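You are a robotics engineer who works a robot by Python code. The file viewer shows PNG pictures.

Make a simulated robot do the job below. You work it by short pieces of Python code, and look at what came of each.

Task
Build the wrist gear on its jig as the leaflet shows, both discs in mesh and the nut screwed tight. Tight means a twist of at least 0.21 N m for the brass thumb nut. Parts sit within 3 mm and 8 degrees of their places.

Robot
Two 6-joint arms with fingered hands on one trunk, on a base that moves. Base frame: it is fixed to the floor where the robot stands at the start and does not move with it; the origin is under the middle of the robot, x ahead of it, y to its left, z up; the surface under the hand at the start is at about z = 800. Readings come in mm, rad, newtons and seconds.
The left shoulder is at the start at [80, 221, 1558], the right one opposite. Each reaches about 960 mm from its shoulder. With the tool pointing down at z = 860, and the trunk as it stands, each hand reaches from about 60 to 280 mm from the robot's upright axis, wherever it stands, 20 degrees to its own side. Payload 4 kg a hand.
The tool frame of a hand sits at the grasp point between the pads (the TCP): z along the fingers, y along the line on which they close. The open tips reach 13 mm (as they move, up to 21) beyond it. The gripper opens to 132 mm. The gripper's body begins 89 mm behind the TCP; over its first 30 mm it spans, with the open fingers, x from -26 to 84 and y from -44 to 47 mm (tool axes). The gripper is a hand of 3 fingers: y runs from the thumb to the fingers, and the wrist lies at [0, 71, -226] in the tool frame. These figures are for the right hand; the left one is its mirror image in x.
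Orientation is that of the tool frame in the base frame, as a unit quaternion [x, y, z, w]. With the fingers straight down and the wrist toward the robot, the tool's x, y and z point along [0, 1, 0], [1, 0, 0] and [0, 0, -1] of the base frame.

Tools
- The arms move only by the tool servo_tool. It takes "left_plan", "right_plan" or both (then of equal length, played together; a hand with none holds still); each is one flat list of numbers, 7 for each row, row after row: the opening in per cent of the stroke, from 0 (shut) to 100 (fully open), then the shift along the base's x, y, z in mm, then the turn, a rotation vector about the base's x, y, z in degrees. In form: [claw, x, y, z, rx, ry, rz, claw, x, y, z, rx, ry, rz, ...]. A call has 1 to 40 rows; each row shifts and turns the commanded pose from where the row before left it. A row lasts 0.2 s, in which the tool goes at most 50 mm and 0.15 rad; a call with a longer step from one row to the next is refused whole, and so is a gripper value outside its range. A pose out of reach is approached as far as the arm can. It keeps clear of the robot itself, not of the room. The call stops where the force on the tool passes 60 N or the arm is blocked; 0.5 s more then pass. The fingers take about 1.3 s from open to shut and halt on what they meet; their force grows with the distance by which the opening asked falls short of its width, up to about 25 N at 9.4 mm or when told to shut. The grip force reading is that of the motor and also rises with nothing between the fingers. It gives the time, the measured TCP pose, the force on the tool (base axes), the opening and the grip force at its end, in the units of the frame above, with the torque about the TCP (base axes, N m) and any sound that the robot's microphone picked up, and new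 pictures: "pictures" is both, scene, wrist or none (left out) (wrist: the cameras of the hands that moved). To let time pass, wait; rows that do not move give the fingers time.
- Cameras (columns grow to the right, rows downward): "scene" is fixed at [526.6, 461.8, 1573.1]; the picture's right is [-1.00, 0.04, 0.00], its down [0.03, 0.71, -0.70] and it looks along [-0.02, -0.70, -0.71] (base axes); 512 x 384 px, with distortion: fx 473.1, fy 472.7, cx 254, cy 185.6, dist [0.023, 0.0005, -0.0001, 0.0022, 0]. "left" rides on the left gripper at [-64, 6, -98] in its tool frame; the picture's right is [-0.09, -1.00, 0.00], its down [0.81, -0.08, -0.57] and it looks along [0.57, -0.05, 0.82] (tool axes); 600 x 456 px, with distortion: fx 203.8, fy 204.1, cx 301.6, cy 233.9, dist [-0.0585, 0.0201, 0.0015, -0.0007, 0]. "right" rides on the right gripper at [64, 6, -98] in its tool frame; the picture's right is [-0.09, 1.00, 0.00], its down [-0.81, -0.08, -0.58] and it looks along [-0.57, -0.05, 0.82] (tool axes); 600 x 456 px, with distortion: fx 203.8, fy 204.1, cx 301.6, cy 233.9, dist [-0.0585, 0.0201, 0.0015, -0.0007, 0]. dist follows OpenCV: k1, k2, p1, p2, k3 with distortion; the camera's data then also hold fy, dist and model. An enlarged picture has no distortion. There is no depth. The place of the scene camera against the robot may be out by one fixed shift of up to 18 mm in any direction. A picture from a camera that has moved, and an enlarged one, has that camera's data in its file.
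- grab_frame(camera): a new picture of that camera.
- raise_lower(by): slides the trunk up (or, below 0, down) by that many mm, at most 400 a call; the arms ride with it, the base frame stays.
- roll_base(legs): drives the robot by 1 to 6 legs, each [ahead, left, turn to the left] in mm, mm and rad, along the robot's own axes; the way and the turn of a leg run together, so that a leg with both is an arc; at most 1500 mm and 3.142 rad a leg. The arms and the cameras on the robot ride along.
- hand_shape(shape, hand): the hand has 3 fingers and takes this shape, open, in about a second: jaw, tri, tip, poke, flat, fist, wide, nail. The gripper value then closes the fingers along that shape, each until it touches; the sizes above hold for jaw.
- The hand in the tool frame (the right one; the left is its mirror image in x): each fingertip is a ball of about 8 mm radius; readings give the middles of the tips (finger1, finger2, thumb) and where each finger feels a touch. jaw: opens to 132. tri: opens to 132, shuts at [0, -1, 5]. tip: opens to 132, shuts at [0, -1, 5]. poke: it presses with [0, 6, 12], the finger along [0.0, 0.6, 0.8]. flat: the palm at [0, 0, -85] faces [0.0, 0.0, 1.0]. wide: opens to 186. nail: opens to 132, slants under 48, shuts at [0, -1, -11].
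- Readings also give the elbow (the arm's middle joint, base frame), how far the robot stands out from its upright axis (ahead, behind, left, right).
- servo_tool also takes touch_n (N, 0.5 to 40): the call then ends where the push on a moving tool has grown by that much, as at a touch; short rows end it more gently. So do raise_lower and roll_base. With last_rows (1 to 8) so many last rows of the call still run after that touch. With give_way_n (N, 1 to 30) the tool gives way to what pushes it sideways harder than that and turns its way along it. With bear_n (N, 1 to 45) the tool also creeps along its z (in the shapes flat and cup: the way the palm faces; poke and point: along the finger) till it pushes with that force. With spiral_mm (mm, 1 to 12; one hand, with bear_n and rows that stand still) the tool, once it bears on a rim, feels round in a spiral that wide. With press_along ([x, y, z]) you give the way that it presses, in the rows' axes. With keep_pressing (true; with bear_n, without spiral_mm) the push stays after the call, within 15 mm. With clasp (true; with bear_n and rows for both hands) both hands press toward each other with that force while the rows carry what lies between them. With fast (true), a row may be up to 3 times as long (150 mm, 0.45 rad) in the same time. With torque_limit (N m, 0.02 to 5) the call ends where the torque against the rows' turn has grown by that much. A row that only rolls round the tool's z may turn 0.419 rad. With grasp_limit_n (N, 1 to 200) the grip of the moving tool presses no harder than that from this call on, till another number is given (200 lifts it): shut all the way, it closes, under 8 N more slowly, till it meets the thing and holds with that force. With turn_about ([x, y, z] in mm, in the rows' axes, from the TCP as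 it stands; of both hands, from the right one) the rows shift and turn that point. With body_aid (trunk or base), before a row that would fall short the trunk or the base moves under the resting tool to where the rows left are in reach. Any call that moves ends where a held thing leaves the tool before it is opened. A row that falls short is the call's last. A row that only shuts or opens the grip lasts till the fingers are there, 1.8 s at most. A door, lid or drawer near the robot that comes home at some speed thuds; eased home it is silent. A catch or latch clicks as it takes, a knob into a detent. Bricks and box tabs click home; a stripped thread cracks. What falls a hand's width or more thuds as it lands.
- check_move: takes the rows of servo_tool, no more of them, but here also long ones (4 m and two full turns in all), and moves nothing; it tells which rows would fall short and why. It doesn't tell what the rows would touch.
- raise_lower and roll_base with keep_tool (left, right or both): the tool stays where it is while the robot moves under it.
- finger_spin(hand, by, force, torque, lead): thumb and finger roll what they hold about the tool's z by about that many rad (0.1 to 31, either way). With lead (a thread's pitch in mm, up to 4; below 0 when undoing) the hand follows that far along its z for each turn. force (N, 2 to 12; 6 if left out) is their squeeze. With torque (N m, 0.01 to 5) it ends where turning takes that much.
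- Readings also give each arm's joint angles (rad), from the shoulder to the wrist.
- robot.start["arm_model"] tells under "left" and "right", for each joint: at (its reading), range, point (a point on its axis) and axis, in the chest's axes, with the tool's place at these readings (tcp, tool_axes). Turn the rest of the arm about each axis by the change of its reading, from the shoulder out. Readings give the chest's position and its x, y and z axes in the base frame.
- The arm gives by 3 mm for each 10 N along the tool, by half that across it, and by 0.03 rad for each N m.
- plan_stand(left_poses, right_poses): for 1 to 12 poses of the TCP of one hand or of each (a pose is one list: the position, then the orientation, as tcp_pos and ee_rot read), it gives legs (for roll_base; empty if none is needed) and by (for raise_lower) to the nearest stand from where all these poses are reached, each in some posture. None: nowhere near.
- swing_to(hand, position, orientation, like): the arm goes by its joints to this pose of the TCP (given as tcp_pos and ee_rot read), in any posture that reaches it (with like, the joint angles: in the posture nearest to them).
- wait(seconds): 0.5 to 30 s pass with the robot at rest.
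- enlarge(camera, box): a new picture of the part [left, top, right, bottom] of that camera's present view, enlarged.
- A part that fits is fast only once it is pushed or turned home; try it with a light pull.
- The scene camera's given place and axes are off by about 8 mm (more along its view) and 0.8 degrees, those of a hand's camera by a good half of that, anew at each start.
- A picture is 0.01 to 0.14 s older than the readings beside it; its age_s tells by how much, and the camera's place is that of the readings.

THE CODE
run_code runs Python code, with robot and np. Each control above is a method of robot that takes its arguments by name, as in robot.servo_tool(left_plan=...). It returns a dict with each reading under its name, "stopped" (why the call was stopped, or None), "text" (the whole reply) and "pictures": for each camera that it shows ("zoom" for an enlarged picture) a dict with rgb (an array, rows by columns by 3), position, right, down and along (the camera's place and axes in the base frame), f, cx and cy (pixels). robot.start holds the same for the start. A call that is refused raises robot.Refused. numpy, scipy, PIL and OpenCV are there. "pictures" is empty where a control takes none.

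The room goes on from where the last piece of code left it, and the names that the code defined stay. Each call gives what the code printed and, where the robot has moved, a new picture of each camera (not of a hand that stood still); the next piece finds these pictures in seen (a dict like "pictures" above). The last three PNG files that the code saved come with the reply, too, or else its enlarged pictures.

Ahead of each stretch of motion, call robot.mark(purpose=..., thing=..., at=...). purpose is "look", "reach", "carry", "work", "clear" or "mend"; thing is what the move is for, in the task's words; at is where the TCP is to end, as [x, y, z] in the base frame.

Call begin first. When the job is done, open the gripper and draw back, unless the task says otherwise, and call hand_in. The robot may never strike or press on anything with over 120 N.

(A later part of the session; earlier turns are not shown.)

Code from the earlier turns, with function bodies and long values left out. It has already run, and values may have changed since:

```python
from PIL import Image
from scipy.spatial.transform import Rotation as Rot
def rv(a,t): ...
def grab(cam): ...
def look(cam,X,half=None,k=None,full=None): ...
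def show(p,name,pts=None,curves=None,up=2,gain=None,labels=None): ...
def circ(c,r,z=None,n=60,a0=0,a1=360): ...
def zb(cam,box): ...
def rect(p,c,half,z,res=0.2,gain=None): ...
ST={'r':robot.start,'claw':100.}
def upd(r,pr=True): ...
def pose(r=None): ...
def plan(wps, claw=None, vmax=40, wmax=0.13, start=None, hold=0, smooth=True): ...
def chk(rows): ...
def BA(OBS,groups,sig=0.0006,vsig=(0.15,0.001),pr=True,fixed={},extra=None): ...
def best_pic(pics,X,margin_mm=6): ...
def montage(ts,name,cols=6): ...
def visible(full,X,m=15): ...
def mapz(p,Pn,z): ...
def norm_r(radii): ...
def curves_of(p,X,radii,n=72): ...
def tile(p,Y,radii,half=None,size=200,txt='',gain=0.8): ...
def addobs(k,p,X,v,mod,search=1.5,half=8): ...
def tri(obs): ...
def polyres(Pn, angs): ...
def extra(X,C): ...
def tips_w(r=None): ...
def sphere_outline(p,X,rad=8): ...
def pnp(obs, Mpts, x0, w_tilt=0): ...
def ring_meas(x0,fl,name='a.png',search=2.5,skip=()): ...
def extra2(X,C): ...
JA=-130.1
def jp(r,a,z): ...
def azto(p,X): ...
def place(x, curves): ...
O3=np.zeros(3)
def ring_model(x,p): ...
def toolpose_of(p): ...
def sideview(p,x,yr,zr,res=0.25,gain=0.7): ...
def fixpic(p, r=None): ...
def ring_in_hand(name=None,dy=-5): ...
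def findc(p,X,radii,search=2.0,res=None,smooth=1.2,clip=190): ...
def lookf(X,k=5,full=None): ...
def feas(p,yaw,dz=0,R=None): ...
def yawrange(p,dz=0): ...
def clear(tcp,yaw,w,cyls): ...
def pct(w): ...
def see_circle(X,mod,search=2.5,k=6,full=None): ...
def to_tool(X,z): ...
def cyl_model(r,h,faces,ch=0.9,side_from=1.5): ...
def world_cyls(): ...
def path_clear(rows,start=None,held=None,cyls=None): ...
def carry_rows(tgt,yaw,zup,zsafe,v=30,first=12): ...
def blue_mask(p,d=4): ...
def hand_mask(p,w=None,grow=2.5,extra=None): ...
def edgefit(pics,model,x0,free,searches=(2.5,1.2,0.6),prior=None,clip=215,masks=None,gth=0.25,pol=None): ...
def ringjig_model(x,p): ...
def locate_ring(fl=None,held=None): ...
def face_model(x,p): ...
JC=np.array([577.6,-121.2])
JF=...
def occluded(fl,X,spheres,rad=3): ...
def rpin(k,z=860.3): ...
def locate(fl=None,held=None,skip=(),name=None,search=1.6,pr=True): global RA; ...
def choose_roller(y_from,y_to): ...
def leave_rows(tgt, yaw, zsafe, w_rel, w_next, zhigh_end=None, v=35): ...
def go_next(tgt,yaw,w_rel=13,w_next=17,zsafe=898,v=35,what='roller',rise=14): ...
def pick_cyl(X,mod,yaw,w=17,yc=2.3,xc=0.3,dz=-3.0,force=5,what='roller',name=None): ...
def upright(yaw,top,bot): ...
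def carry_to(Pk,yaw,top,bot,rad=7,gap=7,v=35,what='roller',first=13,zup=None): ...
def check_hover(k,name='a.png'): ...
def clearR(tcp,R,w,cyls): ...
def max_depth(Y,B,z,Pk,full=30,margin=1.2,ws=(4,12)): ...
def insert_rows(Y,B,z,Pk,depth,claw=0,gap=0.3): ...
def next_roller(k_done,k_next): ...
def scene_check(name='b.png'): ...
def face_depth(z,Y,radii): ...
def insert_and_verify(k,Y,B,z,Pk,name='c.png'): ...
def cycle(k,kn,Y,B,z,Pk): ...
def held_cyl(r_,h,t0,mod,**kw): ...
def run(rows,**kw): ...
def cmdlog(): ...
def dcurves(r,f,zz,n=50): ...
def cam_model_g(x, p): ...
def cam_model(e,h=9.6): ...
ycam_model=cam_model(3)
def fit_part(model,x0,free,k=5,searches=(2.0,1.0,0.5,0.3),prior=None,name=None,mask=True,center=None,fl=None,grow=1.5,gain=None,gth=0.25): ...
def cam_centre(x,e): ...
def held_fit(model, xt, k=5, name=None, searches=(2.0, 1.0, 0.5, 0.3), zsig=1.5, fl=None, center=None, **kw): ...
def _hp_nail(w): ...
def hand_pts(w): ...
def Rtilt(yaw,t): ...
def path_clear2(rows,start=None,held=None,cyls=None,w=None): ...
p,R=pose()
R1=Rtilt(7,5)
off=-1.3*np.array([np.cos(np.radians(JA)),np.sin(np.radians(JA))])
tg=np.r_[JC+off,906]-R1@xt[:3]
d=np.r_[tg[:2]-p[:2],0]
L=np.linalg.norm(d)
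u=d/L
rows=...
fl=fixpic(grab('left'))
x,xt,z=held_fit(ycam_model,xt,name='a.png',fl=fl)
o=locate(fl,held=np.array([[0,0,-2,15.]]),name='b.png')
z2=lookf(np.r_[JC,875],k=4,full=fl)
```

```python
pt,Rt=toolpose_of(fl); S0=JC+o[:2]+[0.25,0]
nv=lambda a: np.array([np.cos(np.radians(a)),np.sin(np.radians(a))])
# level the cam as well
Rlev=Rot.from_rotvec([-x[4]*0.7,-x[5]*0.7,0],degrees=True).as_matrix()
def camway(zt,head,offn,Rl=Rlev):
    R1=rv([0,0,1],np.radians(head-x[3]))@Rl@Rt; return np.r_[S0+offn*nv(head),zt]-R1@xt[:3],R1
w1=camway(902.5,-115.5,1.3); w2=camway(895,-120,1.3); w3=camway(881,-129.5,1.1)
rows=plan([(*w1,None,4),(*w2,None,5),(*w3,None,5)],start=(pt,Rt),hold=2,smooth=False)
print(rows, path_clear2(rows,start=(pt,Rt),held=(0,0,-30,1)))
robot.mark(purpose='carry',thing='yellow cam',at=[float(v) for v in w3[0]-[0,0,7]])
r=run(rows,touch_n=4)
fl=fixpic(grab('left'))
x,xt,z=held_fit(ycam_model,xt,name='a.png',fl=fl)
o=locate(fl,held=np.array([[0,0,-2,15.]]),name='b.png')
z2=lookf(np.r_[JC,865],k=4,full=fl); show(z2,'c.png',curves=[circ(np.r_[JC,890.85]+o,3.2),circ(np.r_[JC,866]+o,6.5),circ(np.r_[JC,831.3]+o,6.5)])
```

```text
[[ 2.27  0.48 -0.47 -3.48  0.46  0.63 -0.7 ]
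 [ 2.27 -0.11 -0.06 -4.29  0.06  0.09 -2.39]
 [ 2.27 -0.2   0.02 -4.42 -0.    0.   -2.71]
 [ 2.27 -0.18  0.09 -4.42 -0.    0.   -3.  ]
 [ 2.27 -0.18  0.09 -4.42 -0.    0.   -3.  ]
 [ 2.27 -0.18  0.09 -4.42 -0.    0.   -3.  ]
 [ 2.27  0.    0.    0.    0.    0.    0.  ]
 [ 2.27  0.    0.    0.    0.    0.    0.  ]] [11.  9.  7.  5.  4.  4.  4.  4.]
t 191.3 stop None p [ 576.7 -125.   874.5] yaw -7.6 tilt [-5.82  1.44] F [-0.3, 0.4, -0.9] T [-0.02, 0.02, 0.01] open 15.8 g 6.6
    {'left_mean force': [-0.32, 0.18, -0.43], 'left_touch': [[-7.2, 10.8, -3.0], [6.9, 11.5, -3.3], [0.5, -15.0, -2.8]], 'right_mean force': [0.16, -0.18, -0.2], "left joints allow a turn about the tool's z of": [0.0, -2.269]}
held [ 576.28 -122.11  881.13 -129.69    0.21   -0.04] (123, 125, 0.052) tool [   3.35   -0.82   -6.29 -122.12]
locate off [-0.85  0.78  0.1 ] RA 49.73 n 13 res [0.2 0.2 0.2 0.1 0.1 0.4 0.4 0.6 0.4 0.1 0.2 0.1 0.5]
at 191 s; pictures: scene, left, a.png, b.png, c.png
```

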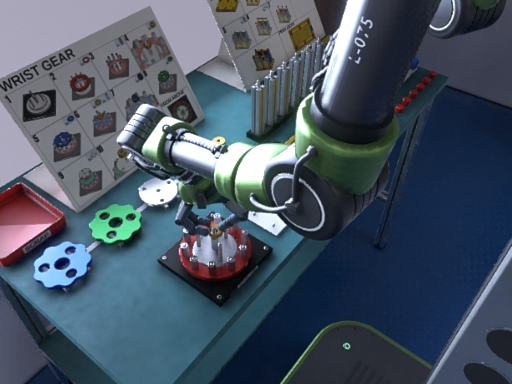

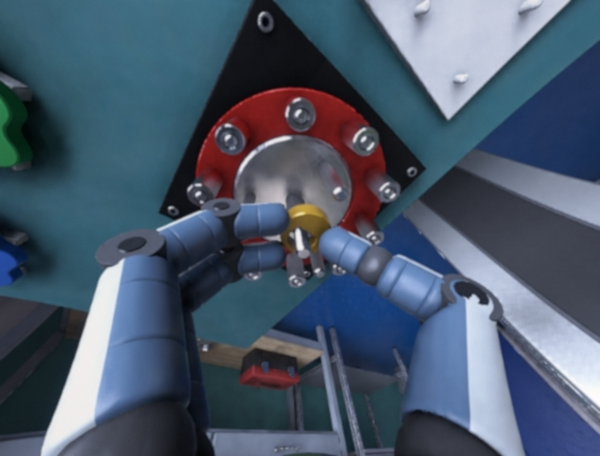

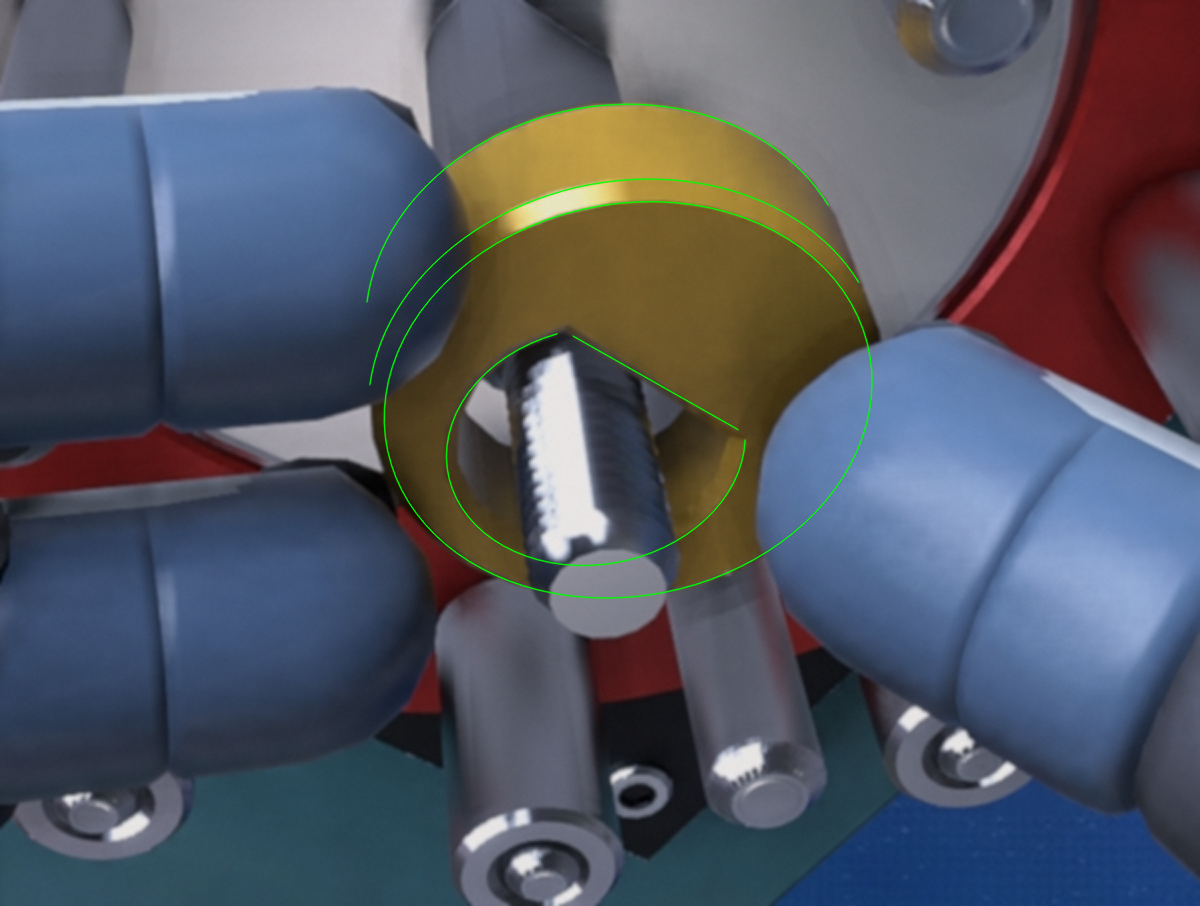

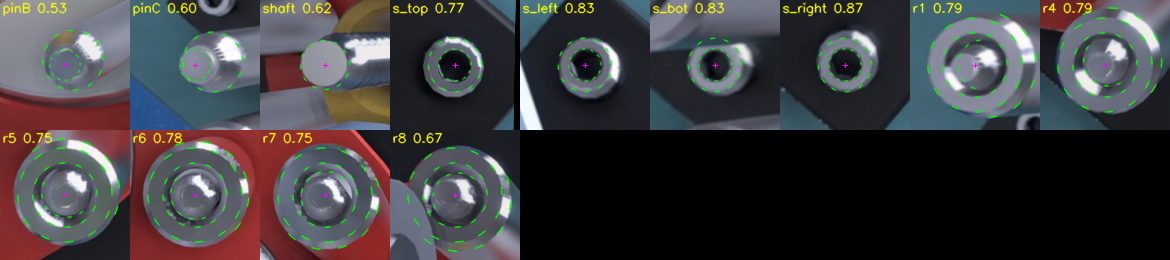

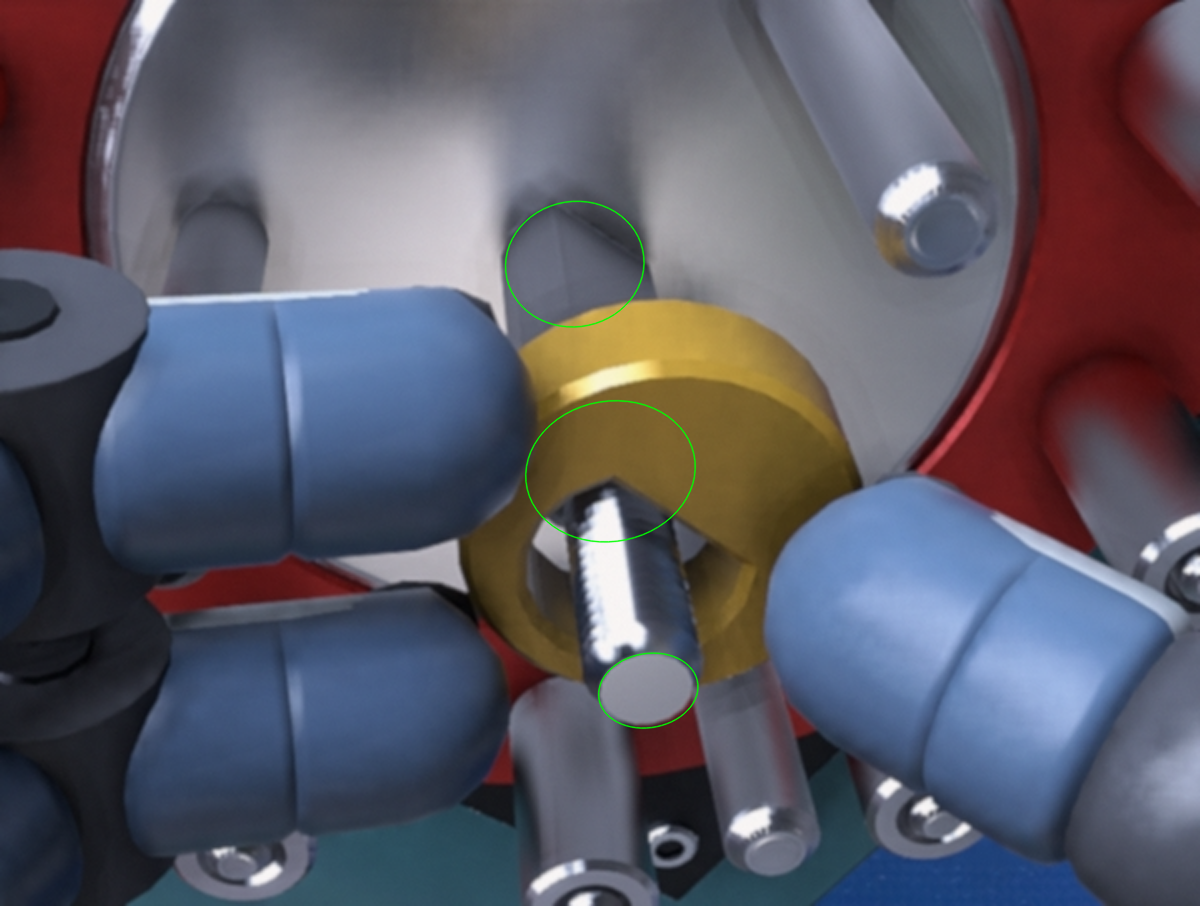

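```python
pt,Rt=toolpose_of(fl); S0=JC+o[:2]+[0.1,0]; d=S0-x[:2]; print(d)
c=ST['claw']
rows=[[c,d[0],d[1],-1.5,0,0,-0.7],[c,0,0,-1.5,0,0,0],[c,0,0,-2,0,0,0],[c,0,0,-2,0,0,0],[c,0,0,-1.5,0,0,0],[c,0,0,0,0,0,0],[c,0,0,0,0,0,0]]
print(path_clear2(rows,start=(pt,Rt),held=(0,0,-30,1)))
r=run(rows,touch_n=3)
fl=fixpic(grab('left'))
x,xt,z=held_fit(ycam_model,xt,name='a.png',fl=fl)
o=locate(fl,held=np.array([[0,0,-2,15.]]))
z2=lookf(np.r_[JC+[12,0],868],k=3,full=fl); show(z2,'c.png',curves=[circ(np.r_[JC,890.85]+o,3.2),circ(JF['pinA']+o,2)])
```

```text
[0.57 1.69]
[ 2.  1. -0. -1. -2. -2. -2.]
t 192.8 stop stopped in row 5 (left hand): the force on the tool changed by as much as was asked; the commanded pose now lies on the row's line, as far along as the tool got p [ 577.4 -121.9  869.9] yaw -8.2 tilt [-5.72  1.71] F [-0.4, 0.8, -0.2] T [0.0, 0.0, 0.04] open 16.0 g 7.4
    {'left_touch': [[-7.2, 10.1, -3.5], [6.6, 16.5, -5.6], [0.1, -14.3, -2.6]], "left joints allow a turn about the tool's z of": [0.175, -2.269], 'stopped in row 5 (left hand)': "the force on the tool changed by as much as was asked; the commanded pose now lies on the row's line, as far along as the tool got"}
held [ 577.27 -119.67  876.72 -133.67    0.36   -2.1 ] (95, 97, 0.06) tool [   3.26   -1.02   -6.48 -125.55]
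locate off [-0.32  1.39  0.16] RA 49.88 n 11 res [0.1 0.1 0.2 0.5 0.2 0.3 0.2 0.2 0.2 0.2 0.3]
at 193 s; pictures: scene, left, a.png, c.png
```

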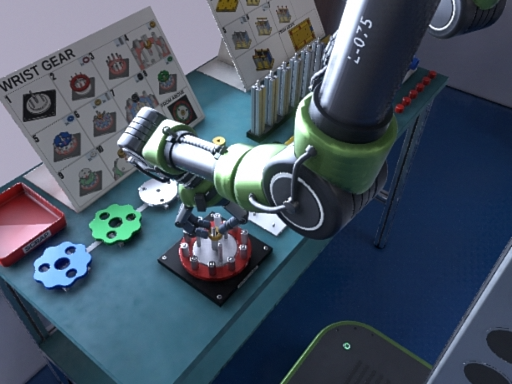

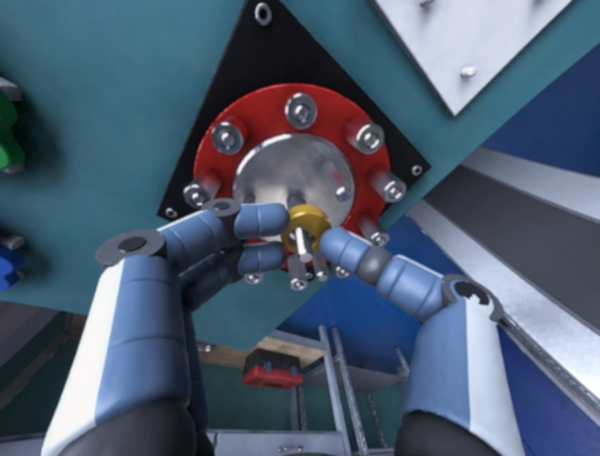

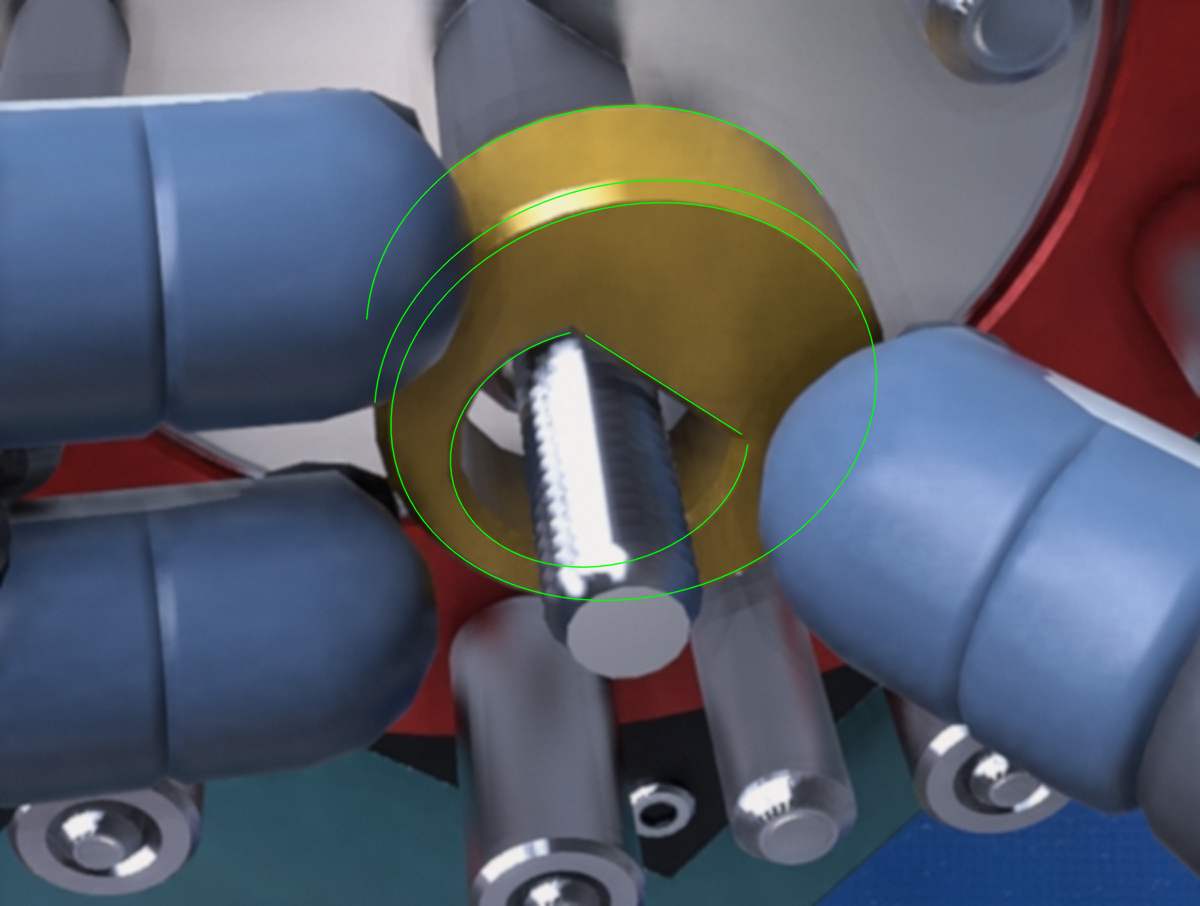

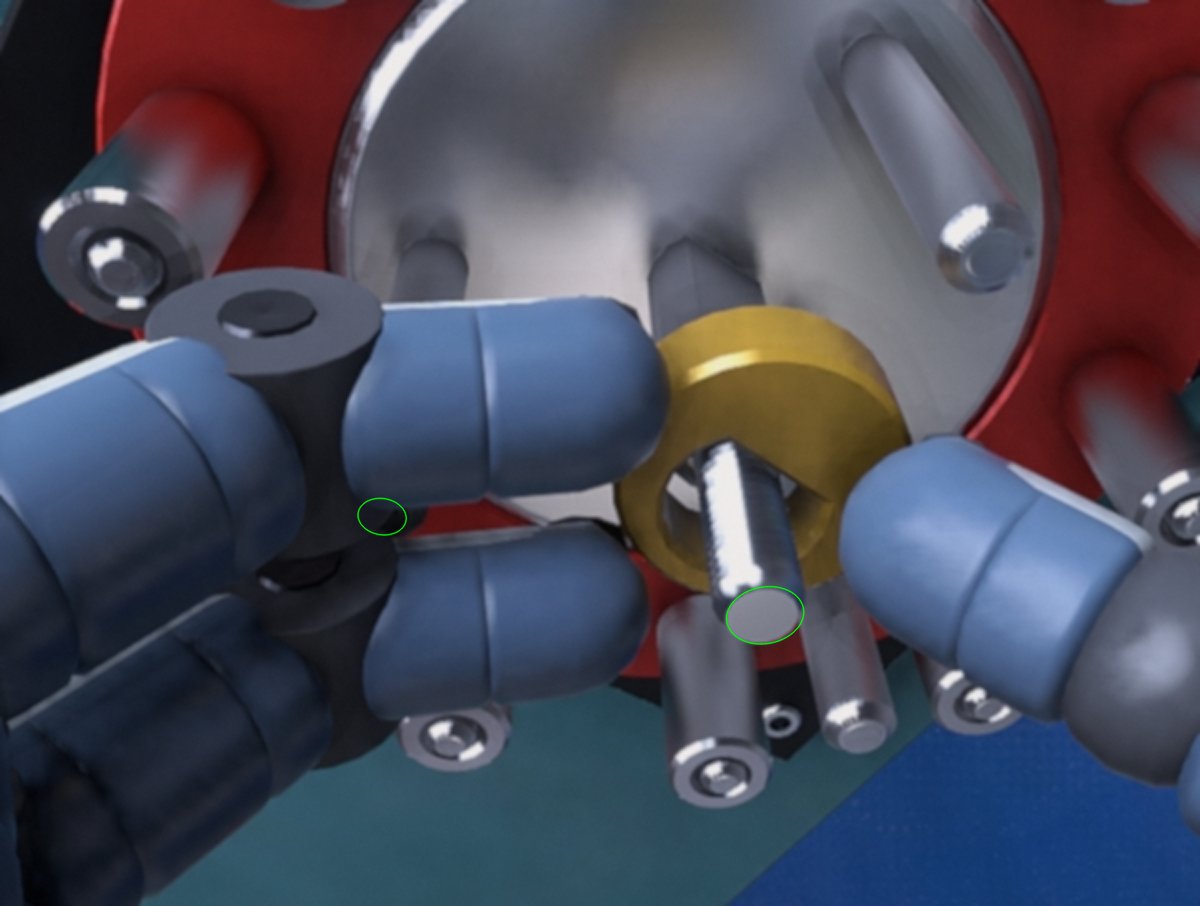

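```python
p,R=pose()
robot.mark(purpose='clear',thing='yellow cam',at=[float(v) for v in p+[0,0,1]])
r=run([[pct(20),0,0,0.5,0,0,0],[pct(20),0,0,0.5,0,0,0]])
fl=fixpic(grab('left'))
z2=lookf(np.r_[JC,850],k=3,full=fl); show(z2,'a.png')
z3=look('scene',np.r_[JC,845],k=4.8); show(z3,'b.png')
```

```text
t 193.7 stop None p [ 577.3 -123.8  870.2] yaw -8.3 tilt [-5.66  1.47] F [0.3, -0.3, -0.1] T [0.04, -0.03, 0.0] open 19.7 g 0.2
    {"left joints allow a turn about the tool's z of": [0.0, -2.269]}
at 194 s; pictures: scene, left, a.png, b.png
```

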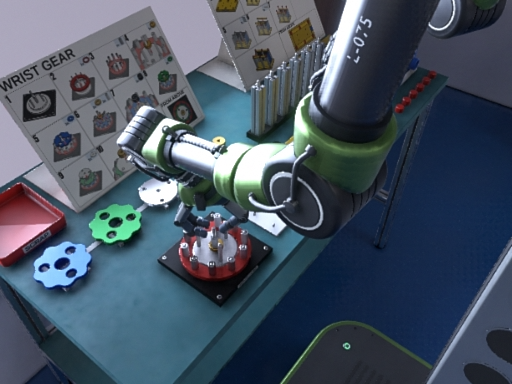

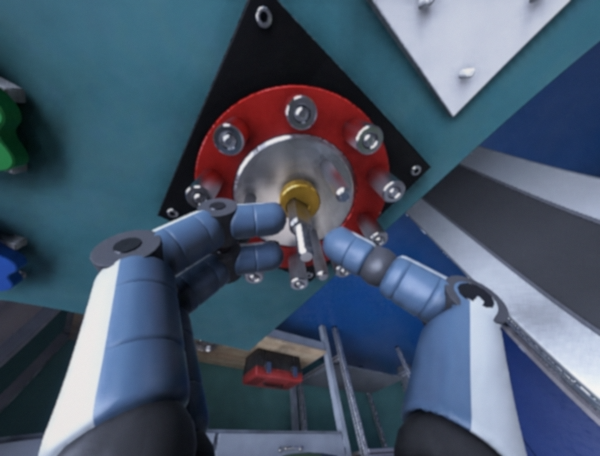

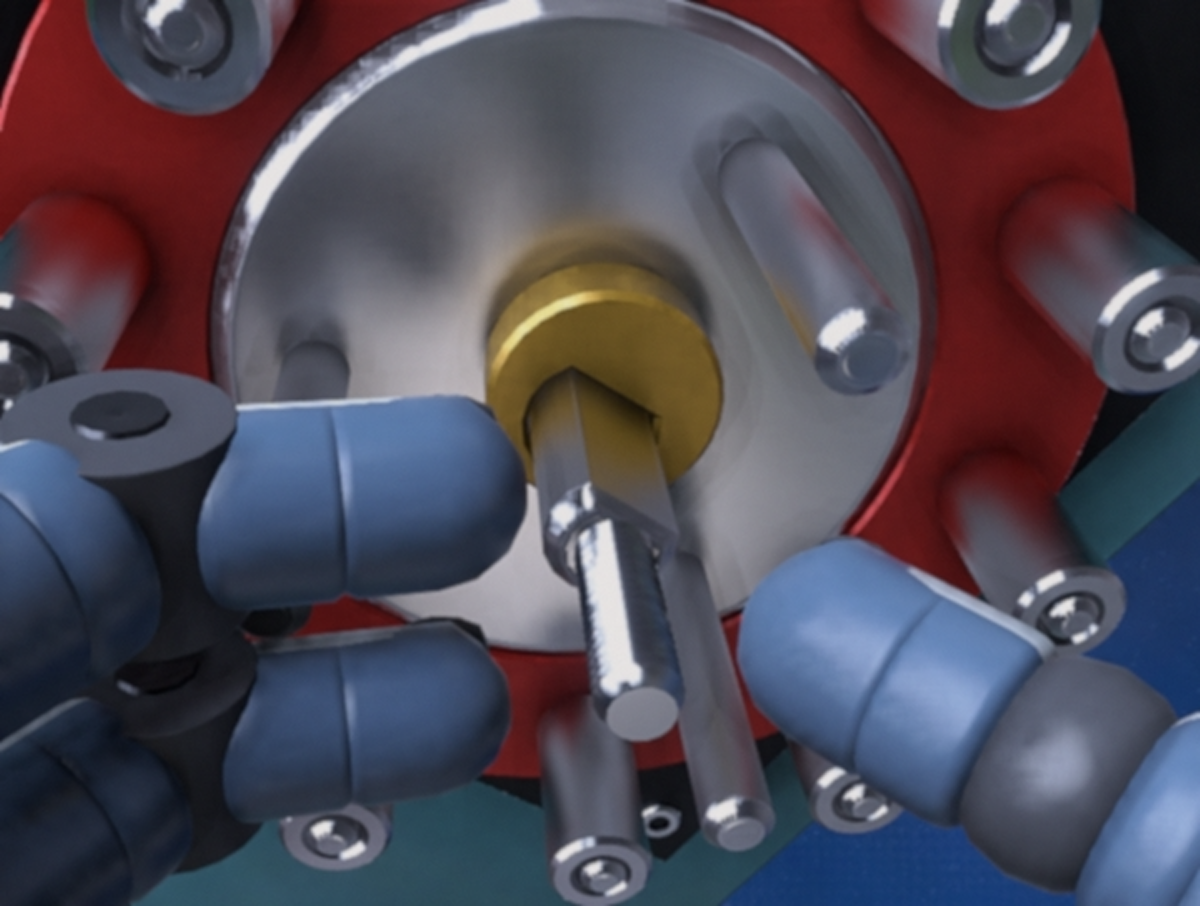

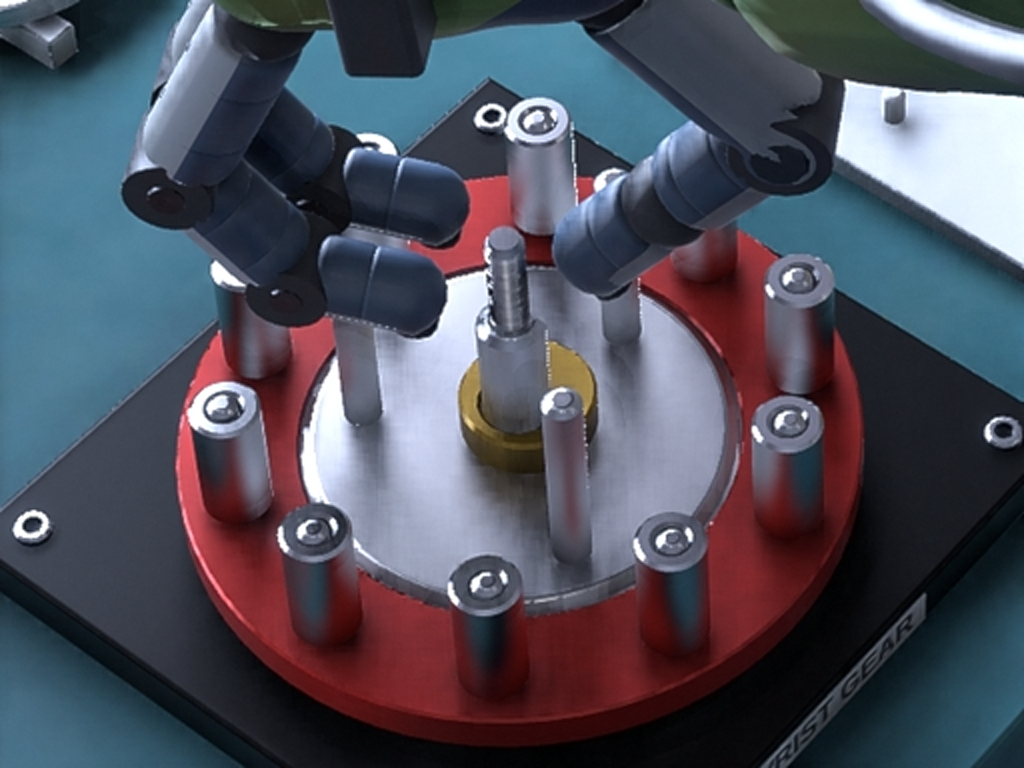

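```python
o=locate(fl)
xx,info,z=fit_part(ycam_model,[*(JC+o[:2]),840.9,JA,0,0],range(6),k=6,fl=fl,prior=lambda x:[(x[0]-JC[0]-o[0])/0.3,(x[1]-JC[1]-o[1])/0.3,x[4]/2,x[5]/2],searches=(1.2,0.8,0.4,0.3))
print(xx,info)
z=zb('scene',[20,110,120,185]); show(z,'a.png')
z=zb('scene',[95,55,195,130]); show(z,'b.png')
z=zb('scene',[22,228,108,293]); show(z,'c.png')
```

```text
locate off [ 0.4   1.27 -0.78] RA 49.92 n 10 res [0.1 0.2 0.3 0.2 0.2 0.6 0.3 0.1 0.1 0.2]
[ 577.89 -119.79  840.99 -129.26    0.59   -0.19] (158, 159, 0.052)
at 194 s; pictures: a.png, b.png, c.png
```

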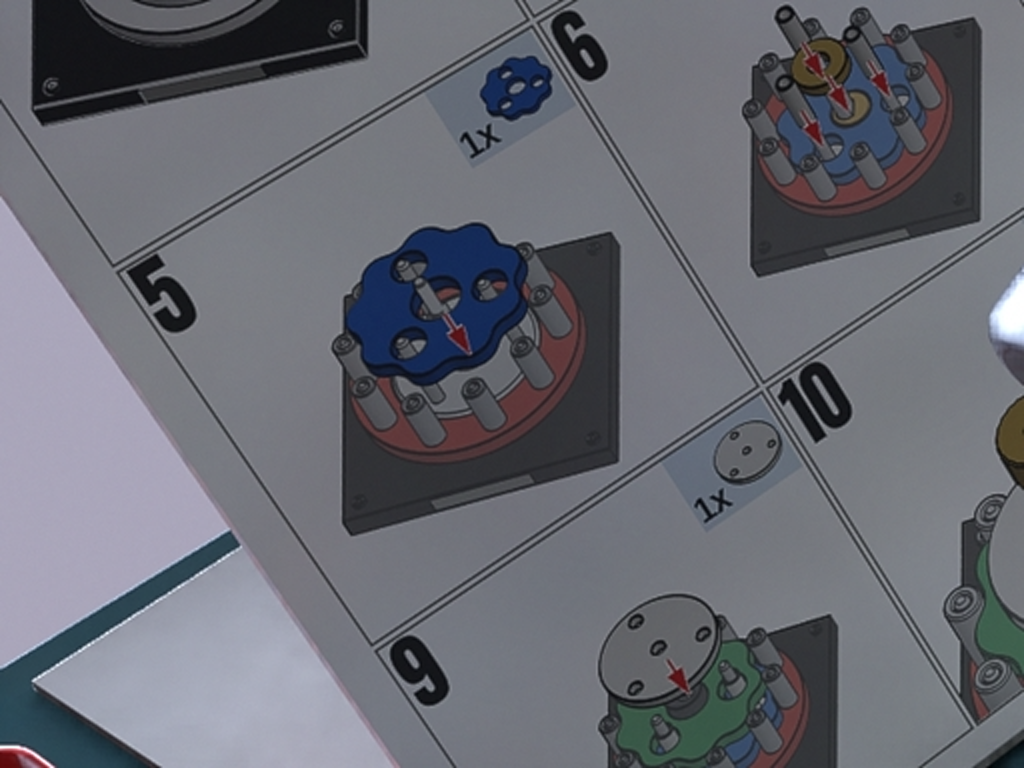

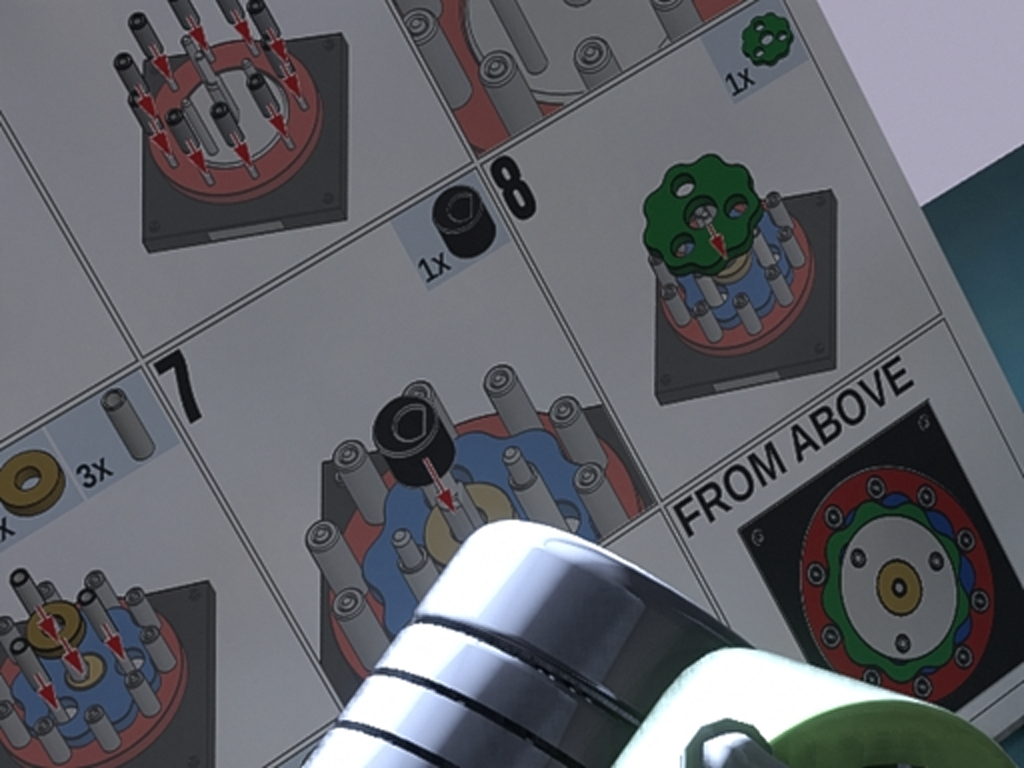

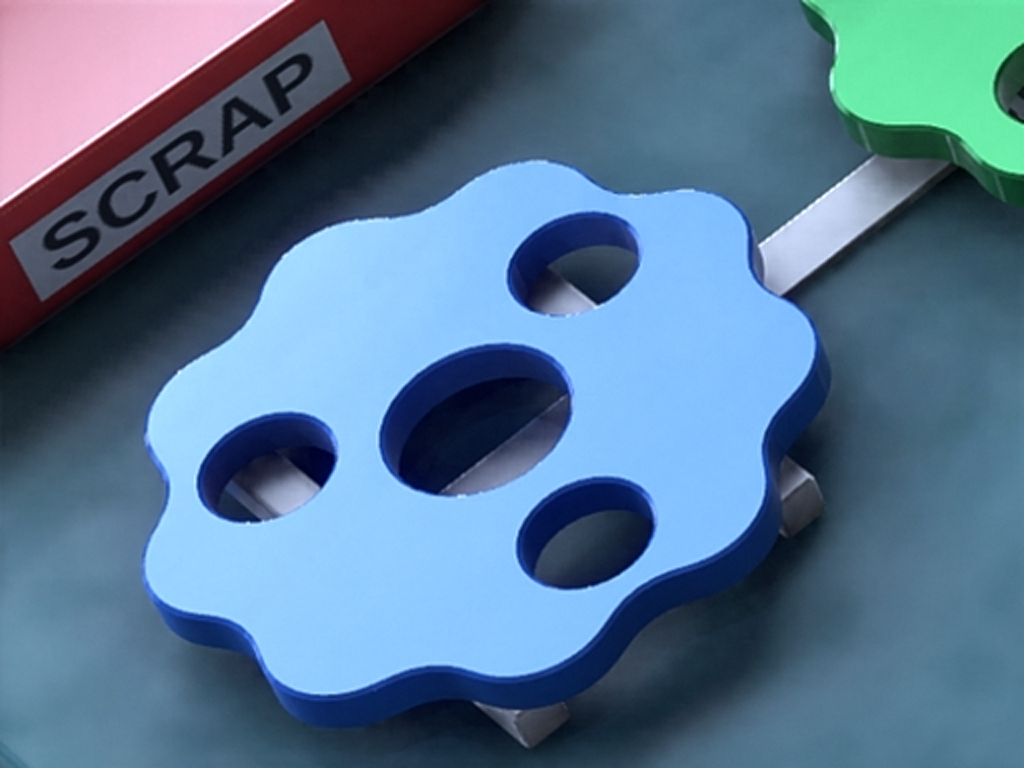

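```python
def cyc(off,ph=0,n=271):
    t=np.linspace(0,2*np.pi,n); X=58*np.cos(t)-3*np.cos(10*t); Y=58*np.sin(t)-3*np.sin(10*t)
    dx=-58*np.sin(t)+30*np.sin(10*t); dy=58*np.cos(t)-30*np.cos(10*t); nn=np.hypot(dx,dy)
    P=np.c_[X-off*dy/nn,Y+off*dx/nn,0*t]
    # resample evenly
    s=np.r_[0,np.cumsum(np.linalg.norm(np.diff(P,axis=0),axis=1))]; si=np.linspace(0,s[-1],n)
    P=np.c_[np.interp(si,s,P[:,0]),np.interp(si,s,P[:,1]),0*si]
    return P@rv([0,0,1],np.radians(ph)).T
def disc_model_g(x,p,ph=0):
    # x: centre of top face(3), hole heading, tx,ty, off, rc, rh, Rh
    cs=[cyc(x[6],ph),circ(O3,x[7],0,n=70)]+[circ(np.r_[x[9]*nv(120*k),0],x[8],0,n=50) for k in range(3)]
    return place(x,cs)
zs=zb('scene',[22,228,108,293])
xb,info=edgefit([zs],disc_model_g,[867,-104,818,15,0,0,8.3,15.2,11,32],[0,1,3],searches=(5,3,1.5),clip=255); print(xb,info)
xb,info=edgefit([zs],disc_model_g,xb,[0,1,3,6,7,8,9],searches=(1.5,0.8,0.5),clip=255); print(xb,info)
show(zs,'a.png',curves=disc_model_g(xb,zs))
zw=zb('scene',[0,150,213,310])
im=rect(zw,[790,-190],190,808,res=0.4,gain=0.7); Image.fromarray(im).save('b.png')
print('trunk',ST['r']['chest position'])
for dz in (-28,-48,-68,-88):
    print(dz,'blue',yawrange([867,-104,818],dz),'jig874',yawrange([*JC,874],dz),'jig915',yawrange([*JC,915],dz),'jig850',yawrange([*JC,850],dz),'nut',yawrange([573,-445,808],dz),'bcam',yawrange([435,-437,812],dz),'wash',yawrange([610,-385,803],dz))
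```

```text
[ 867.06 -103.9   818.     14.94    0.      0.      8.3    15.2    11.     32.  ] (302, 449, 0.144)
[ 867.1  -103.93  818.     14.91    0.      0.      8.16   14.92   10.62   32.03] (433, 436, 0.066)
trunk [202.2, 2.2, 1583.8]
-28 blue [[75, 145], [160, 230]] jig874 [[0, 115], [135, 250]] jig915 [[15, 115], [135, 235]] jig850 [[-10, 115], [135, 260]] nut [] bcam [[65, 85], [100, 120]] wash [[80, 105], [120, 145]]
-48 blue [[60, 145], [160, 250]] jig874 [[10, 115], [135, 245]] jig915 [[20, 115], [135, 230]] jig850 [[0, 115], [135, 250]] nut [] bcam [[40, 85], [100, 145]] wash [[55, 105], [120, 165]]
-68 blue [[45, 145], [165, 265]] jig874 [[15, 115], [135, 235]] jig915 [[25, 115], [135, 225]] jig850 [[5, 115], [135, 245]] nut [[75, 100], [115, 140]] bcam [[25, 85], [100, 160]] wash [[40, 105], [120, 185]]
-88 blue [[25, 145], [165, 280]] jig874 [[20, 115], [135, 230]] jig915 [[30, 115], [135, 220]] jig850 [[15, 115], [135, 240]] nut [[55, 100], [115, 160]] bcam [[10, 85], [100, 175]] wash [[25, 105], [120, 195]]
at 194 s; pictures: a.png, b.png
```

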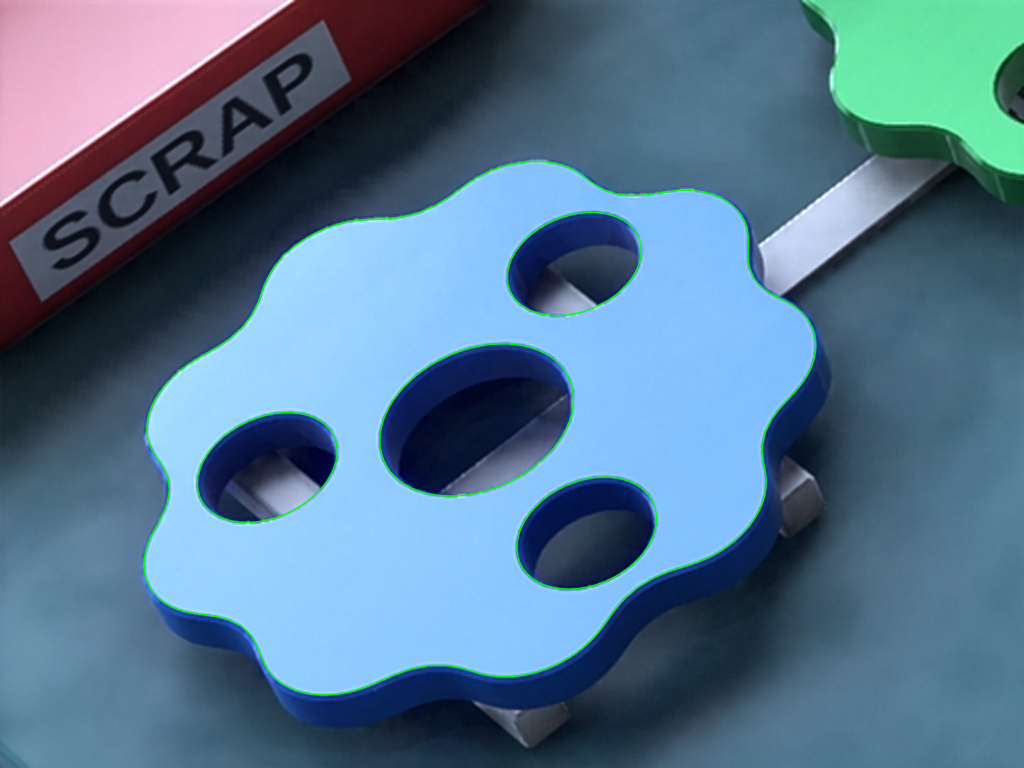

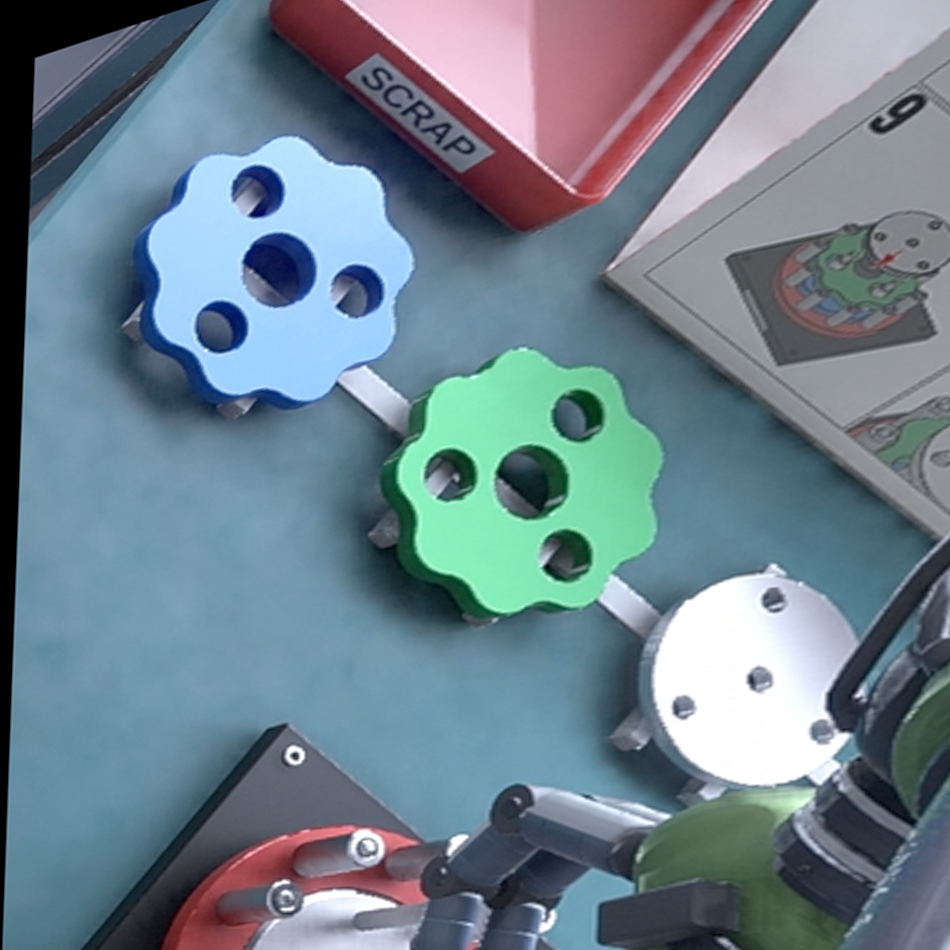

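```python
p,R=pose(); yb=74.9
hov=np.r_[xb[:2]-1.0*nv(yb),856+78]
d=np.r_[hov[:2]-p[:2],0]; L=np.linalg.norm(d); u=d/L
ST['claw']=pct(20)
rows=plan([(p+[0,0,12],Rtilt(-7,5),pct(20),12),(p+[0,0,28],Rtilt(4,4),pct(24),16),(p+u*22+[0,0,42],Rtilt(16,2),pct(32),30),(np.r_[(p+u*L*0.55)[:2],930],50,pct(80),42),(hov,yb,pct(114),42)],wmax=0.14)
print(len(rows),path_clear2(rows)); chk(rows)
```

```text
13 [  0.   5.  10.  17.  19.  26.  40.  54.  74.  96. 128. 167. 204.]
every row is in reach
left fingertips at the last pose, as now bent (base frame): [[883.0, -91.0, 945.0], [860.0, -83.0, 945.0], [862.0, -122.0, 946.0]]
at 194 s; pictures: scene
```

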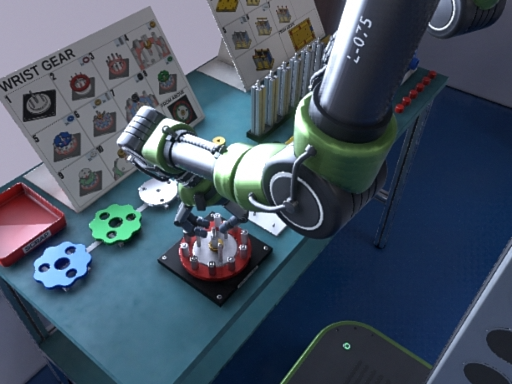

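```python
robot.mark(purpose='reach',thing='blue disc',at=[float(xb[0]),float(xb[1]),818.0])
r=run(rows); print(r['left_fingertips'])
assert r['stopped'] is None
r=upd(robot.raise_lower(by=-78,keep_tool='right')); print(r['right_tcp_pos'],r['right_joint angles'],r['chest position'],r['trunk travel left (down, up)'])
fl=fixpic(grab('left')); show(fl,'a.png')
```

```text
t 196.9 stop None p [ 867.9 -104.6  934.1] yaw 74.8 tilt [0. 0.] F [0.2, 0.1, 0.3] T [-0.01, 0.03, 0.02] open 114.2 g 0.1
    {"left joints allow a turn about the tool's z of": [4.712, -1.222]}
[[-12.4, 63.8, 5.3], [12.8, 65.2, 5.1], [0.5, -65.1, 3.8]]
t 198.9 stop None p [ 867.  -103.6  856.8] yaw 74.9 tilt [0.13 0.1 ] F [0.5, -0.5, 0.5] T [0.03, -0.02, 0.0] open 114.3 g 0.1
[232.9, -619.0, 942.5] [0.426, 0.164, 0.0, 1.585, -0.693, -1.967, -1.363] [203.3, 3.7, 1509.0] [-759.0, 81.0]
at 199 s; pictures: scene, left, a.png
```

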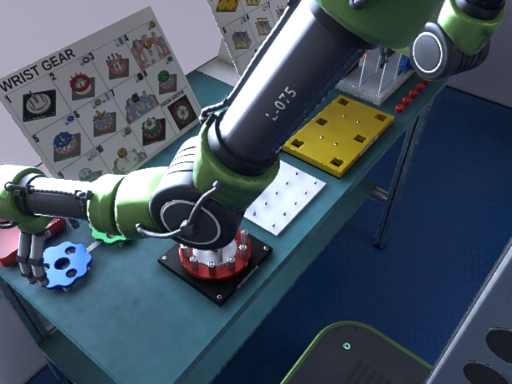

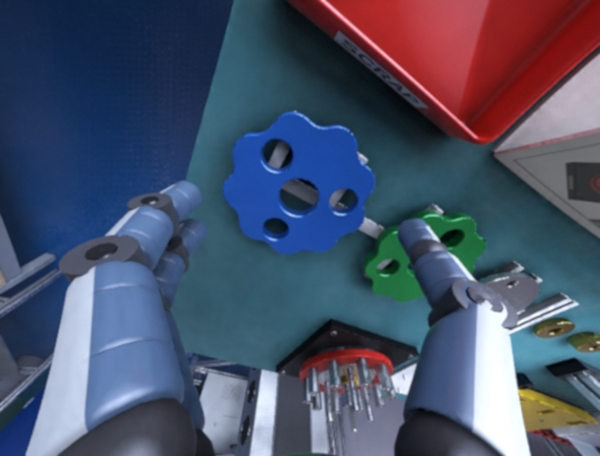

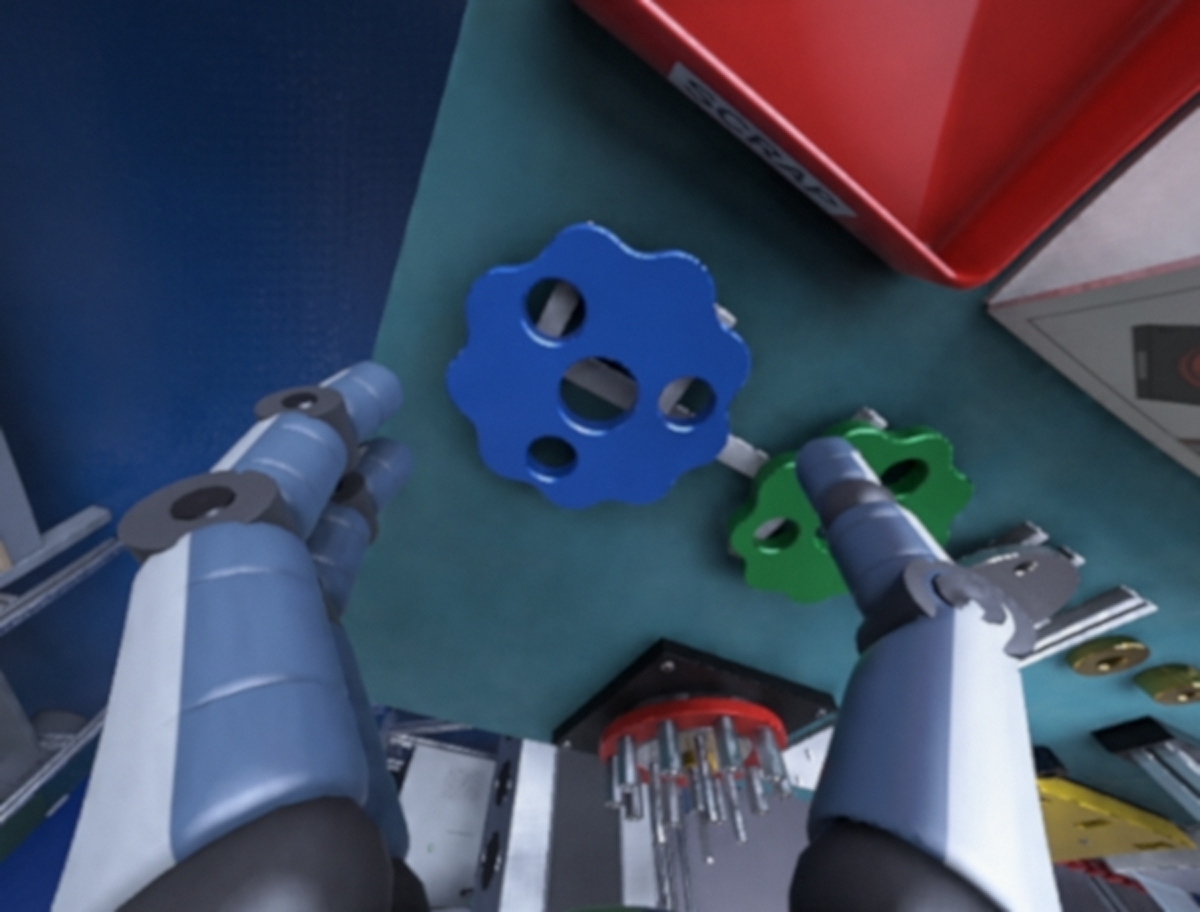

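```python
z=lookf(np.r_[xb[:2],818],k=2.7,full=fl); m=[hand_mask(z,grow=4)]
xg,info=edgefit([z],disc_model_g,xb,[0,1,2,3],searches=(4,2.5,1.5),clip=255,masks=m); print(xg,info)
xg,info=edgefit([z],disc_model_g,xg,[0,1,2,3,4,5,6,7,8],searches=(1.0,0.6,0.4),clip=255,masks=m); print(xg,info)
show(z,'a.png',curves=disc_model_g(xg,z),gain=0.7)
z2=lookf(xg[:3],k=6,full=fl); show(z2,'b.png',gain=0.6,curves=[circ(xg[:3]-[0,0,h],14.4,a0=100,a1=130) for h in (0.5,7,8,9,10)])
print(to_tool(xg[:3],z))
# thickness from the scene picture
show(zs,'c.png',curves=[c[(c[:,1]>-104)&(c[:,0]<880)] for h in (8,9,10) for c in place(np.r_[xb[:2],818-h,xb[3:6]],[cyc(7.65)])])
```

```text
[ 867.67 -101.84  820.03   14.76    0.      0.      8.16   14.92   10.62   32.03] (208, 367, 0.137)
[ 867.41 -101.75  820.03   14.95   -0.21   -0.32    8.29   14.88   10.66   32.03] (255, 270, 0.088)
[ 0.46  1.97 37.05]
at 199 s; pictures: a.png, b.png, c.png
```

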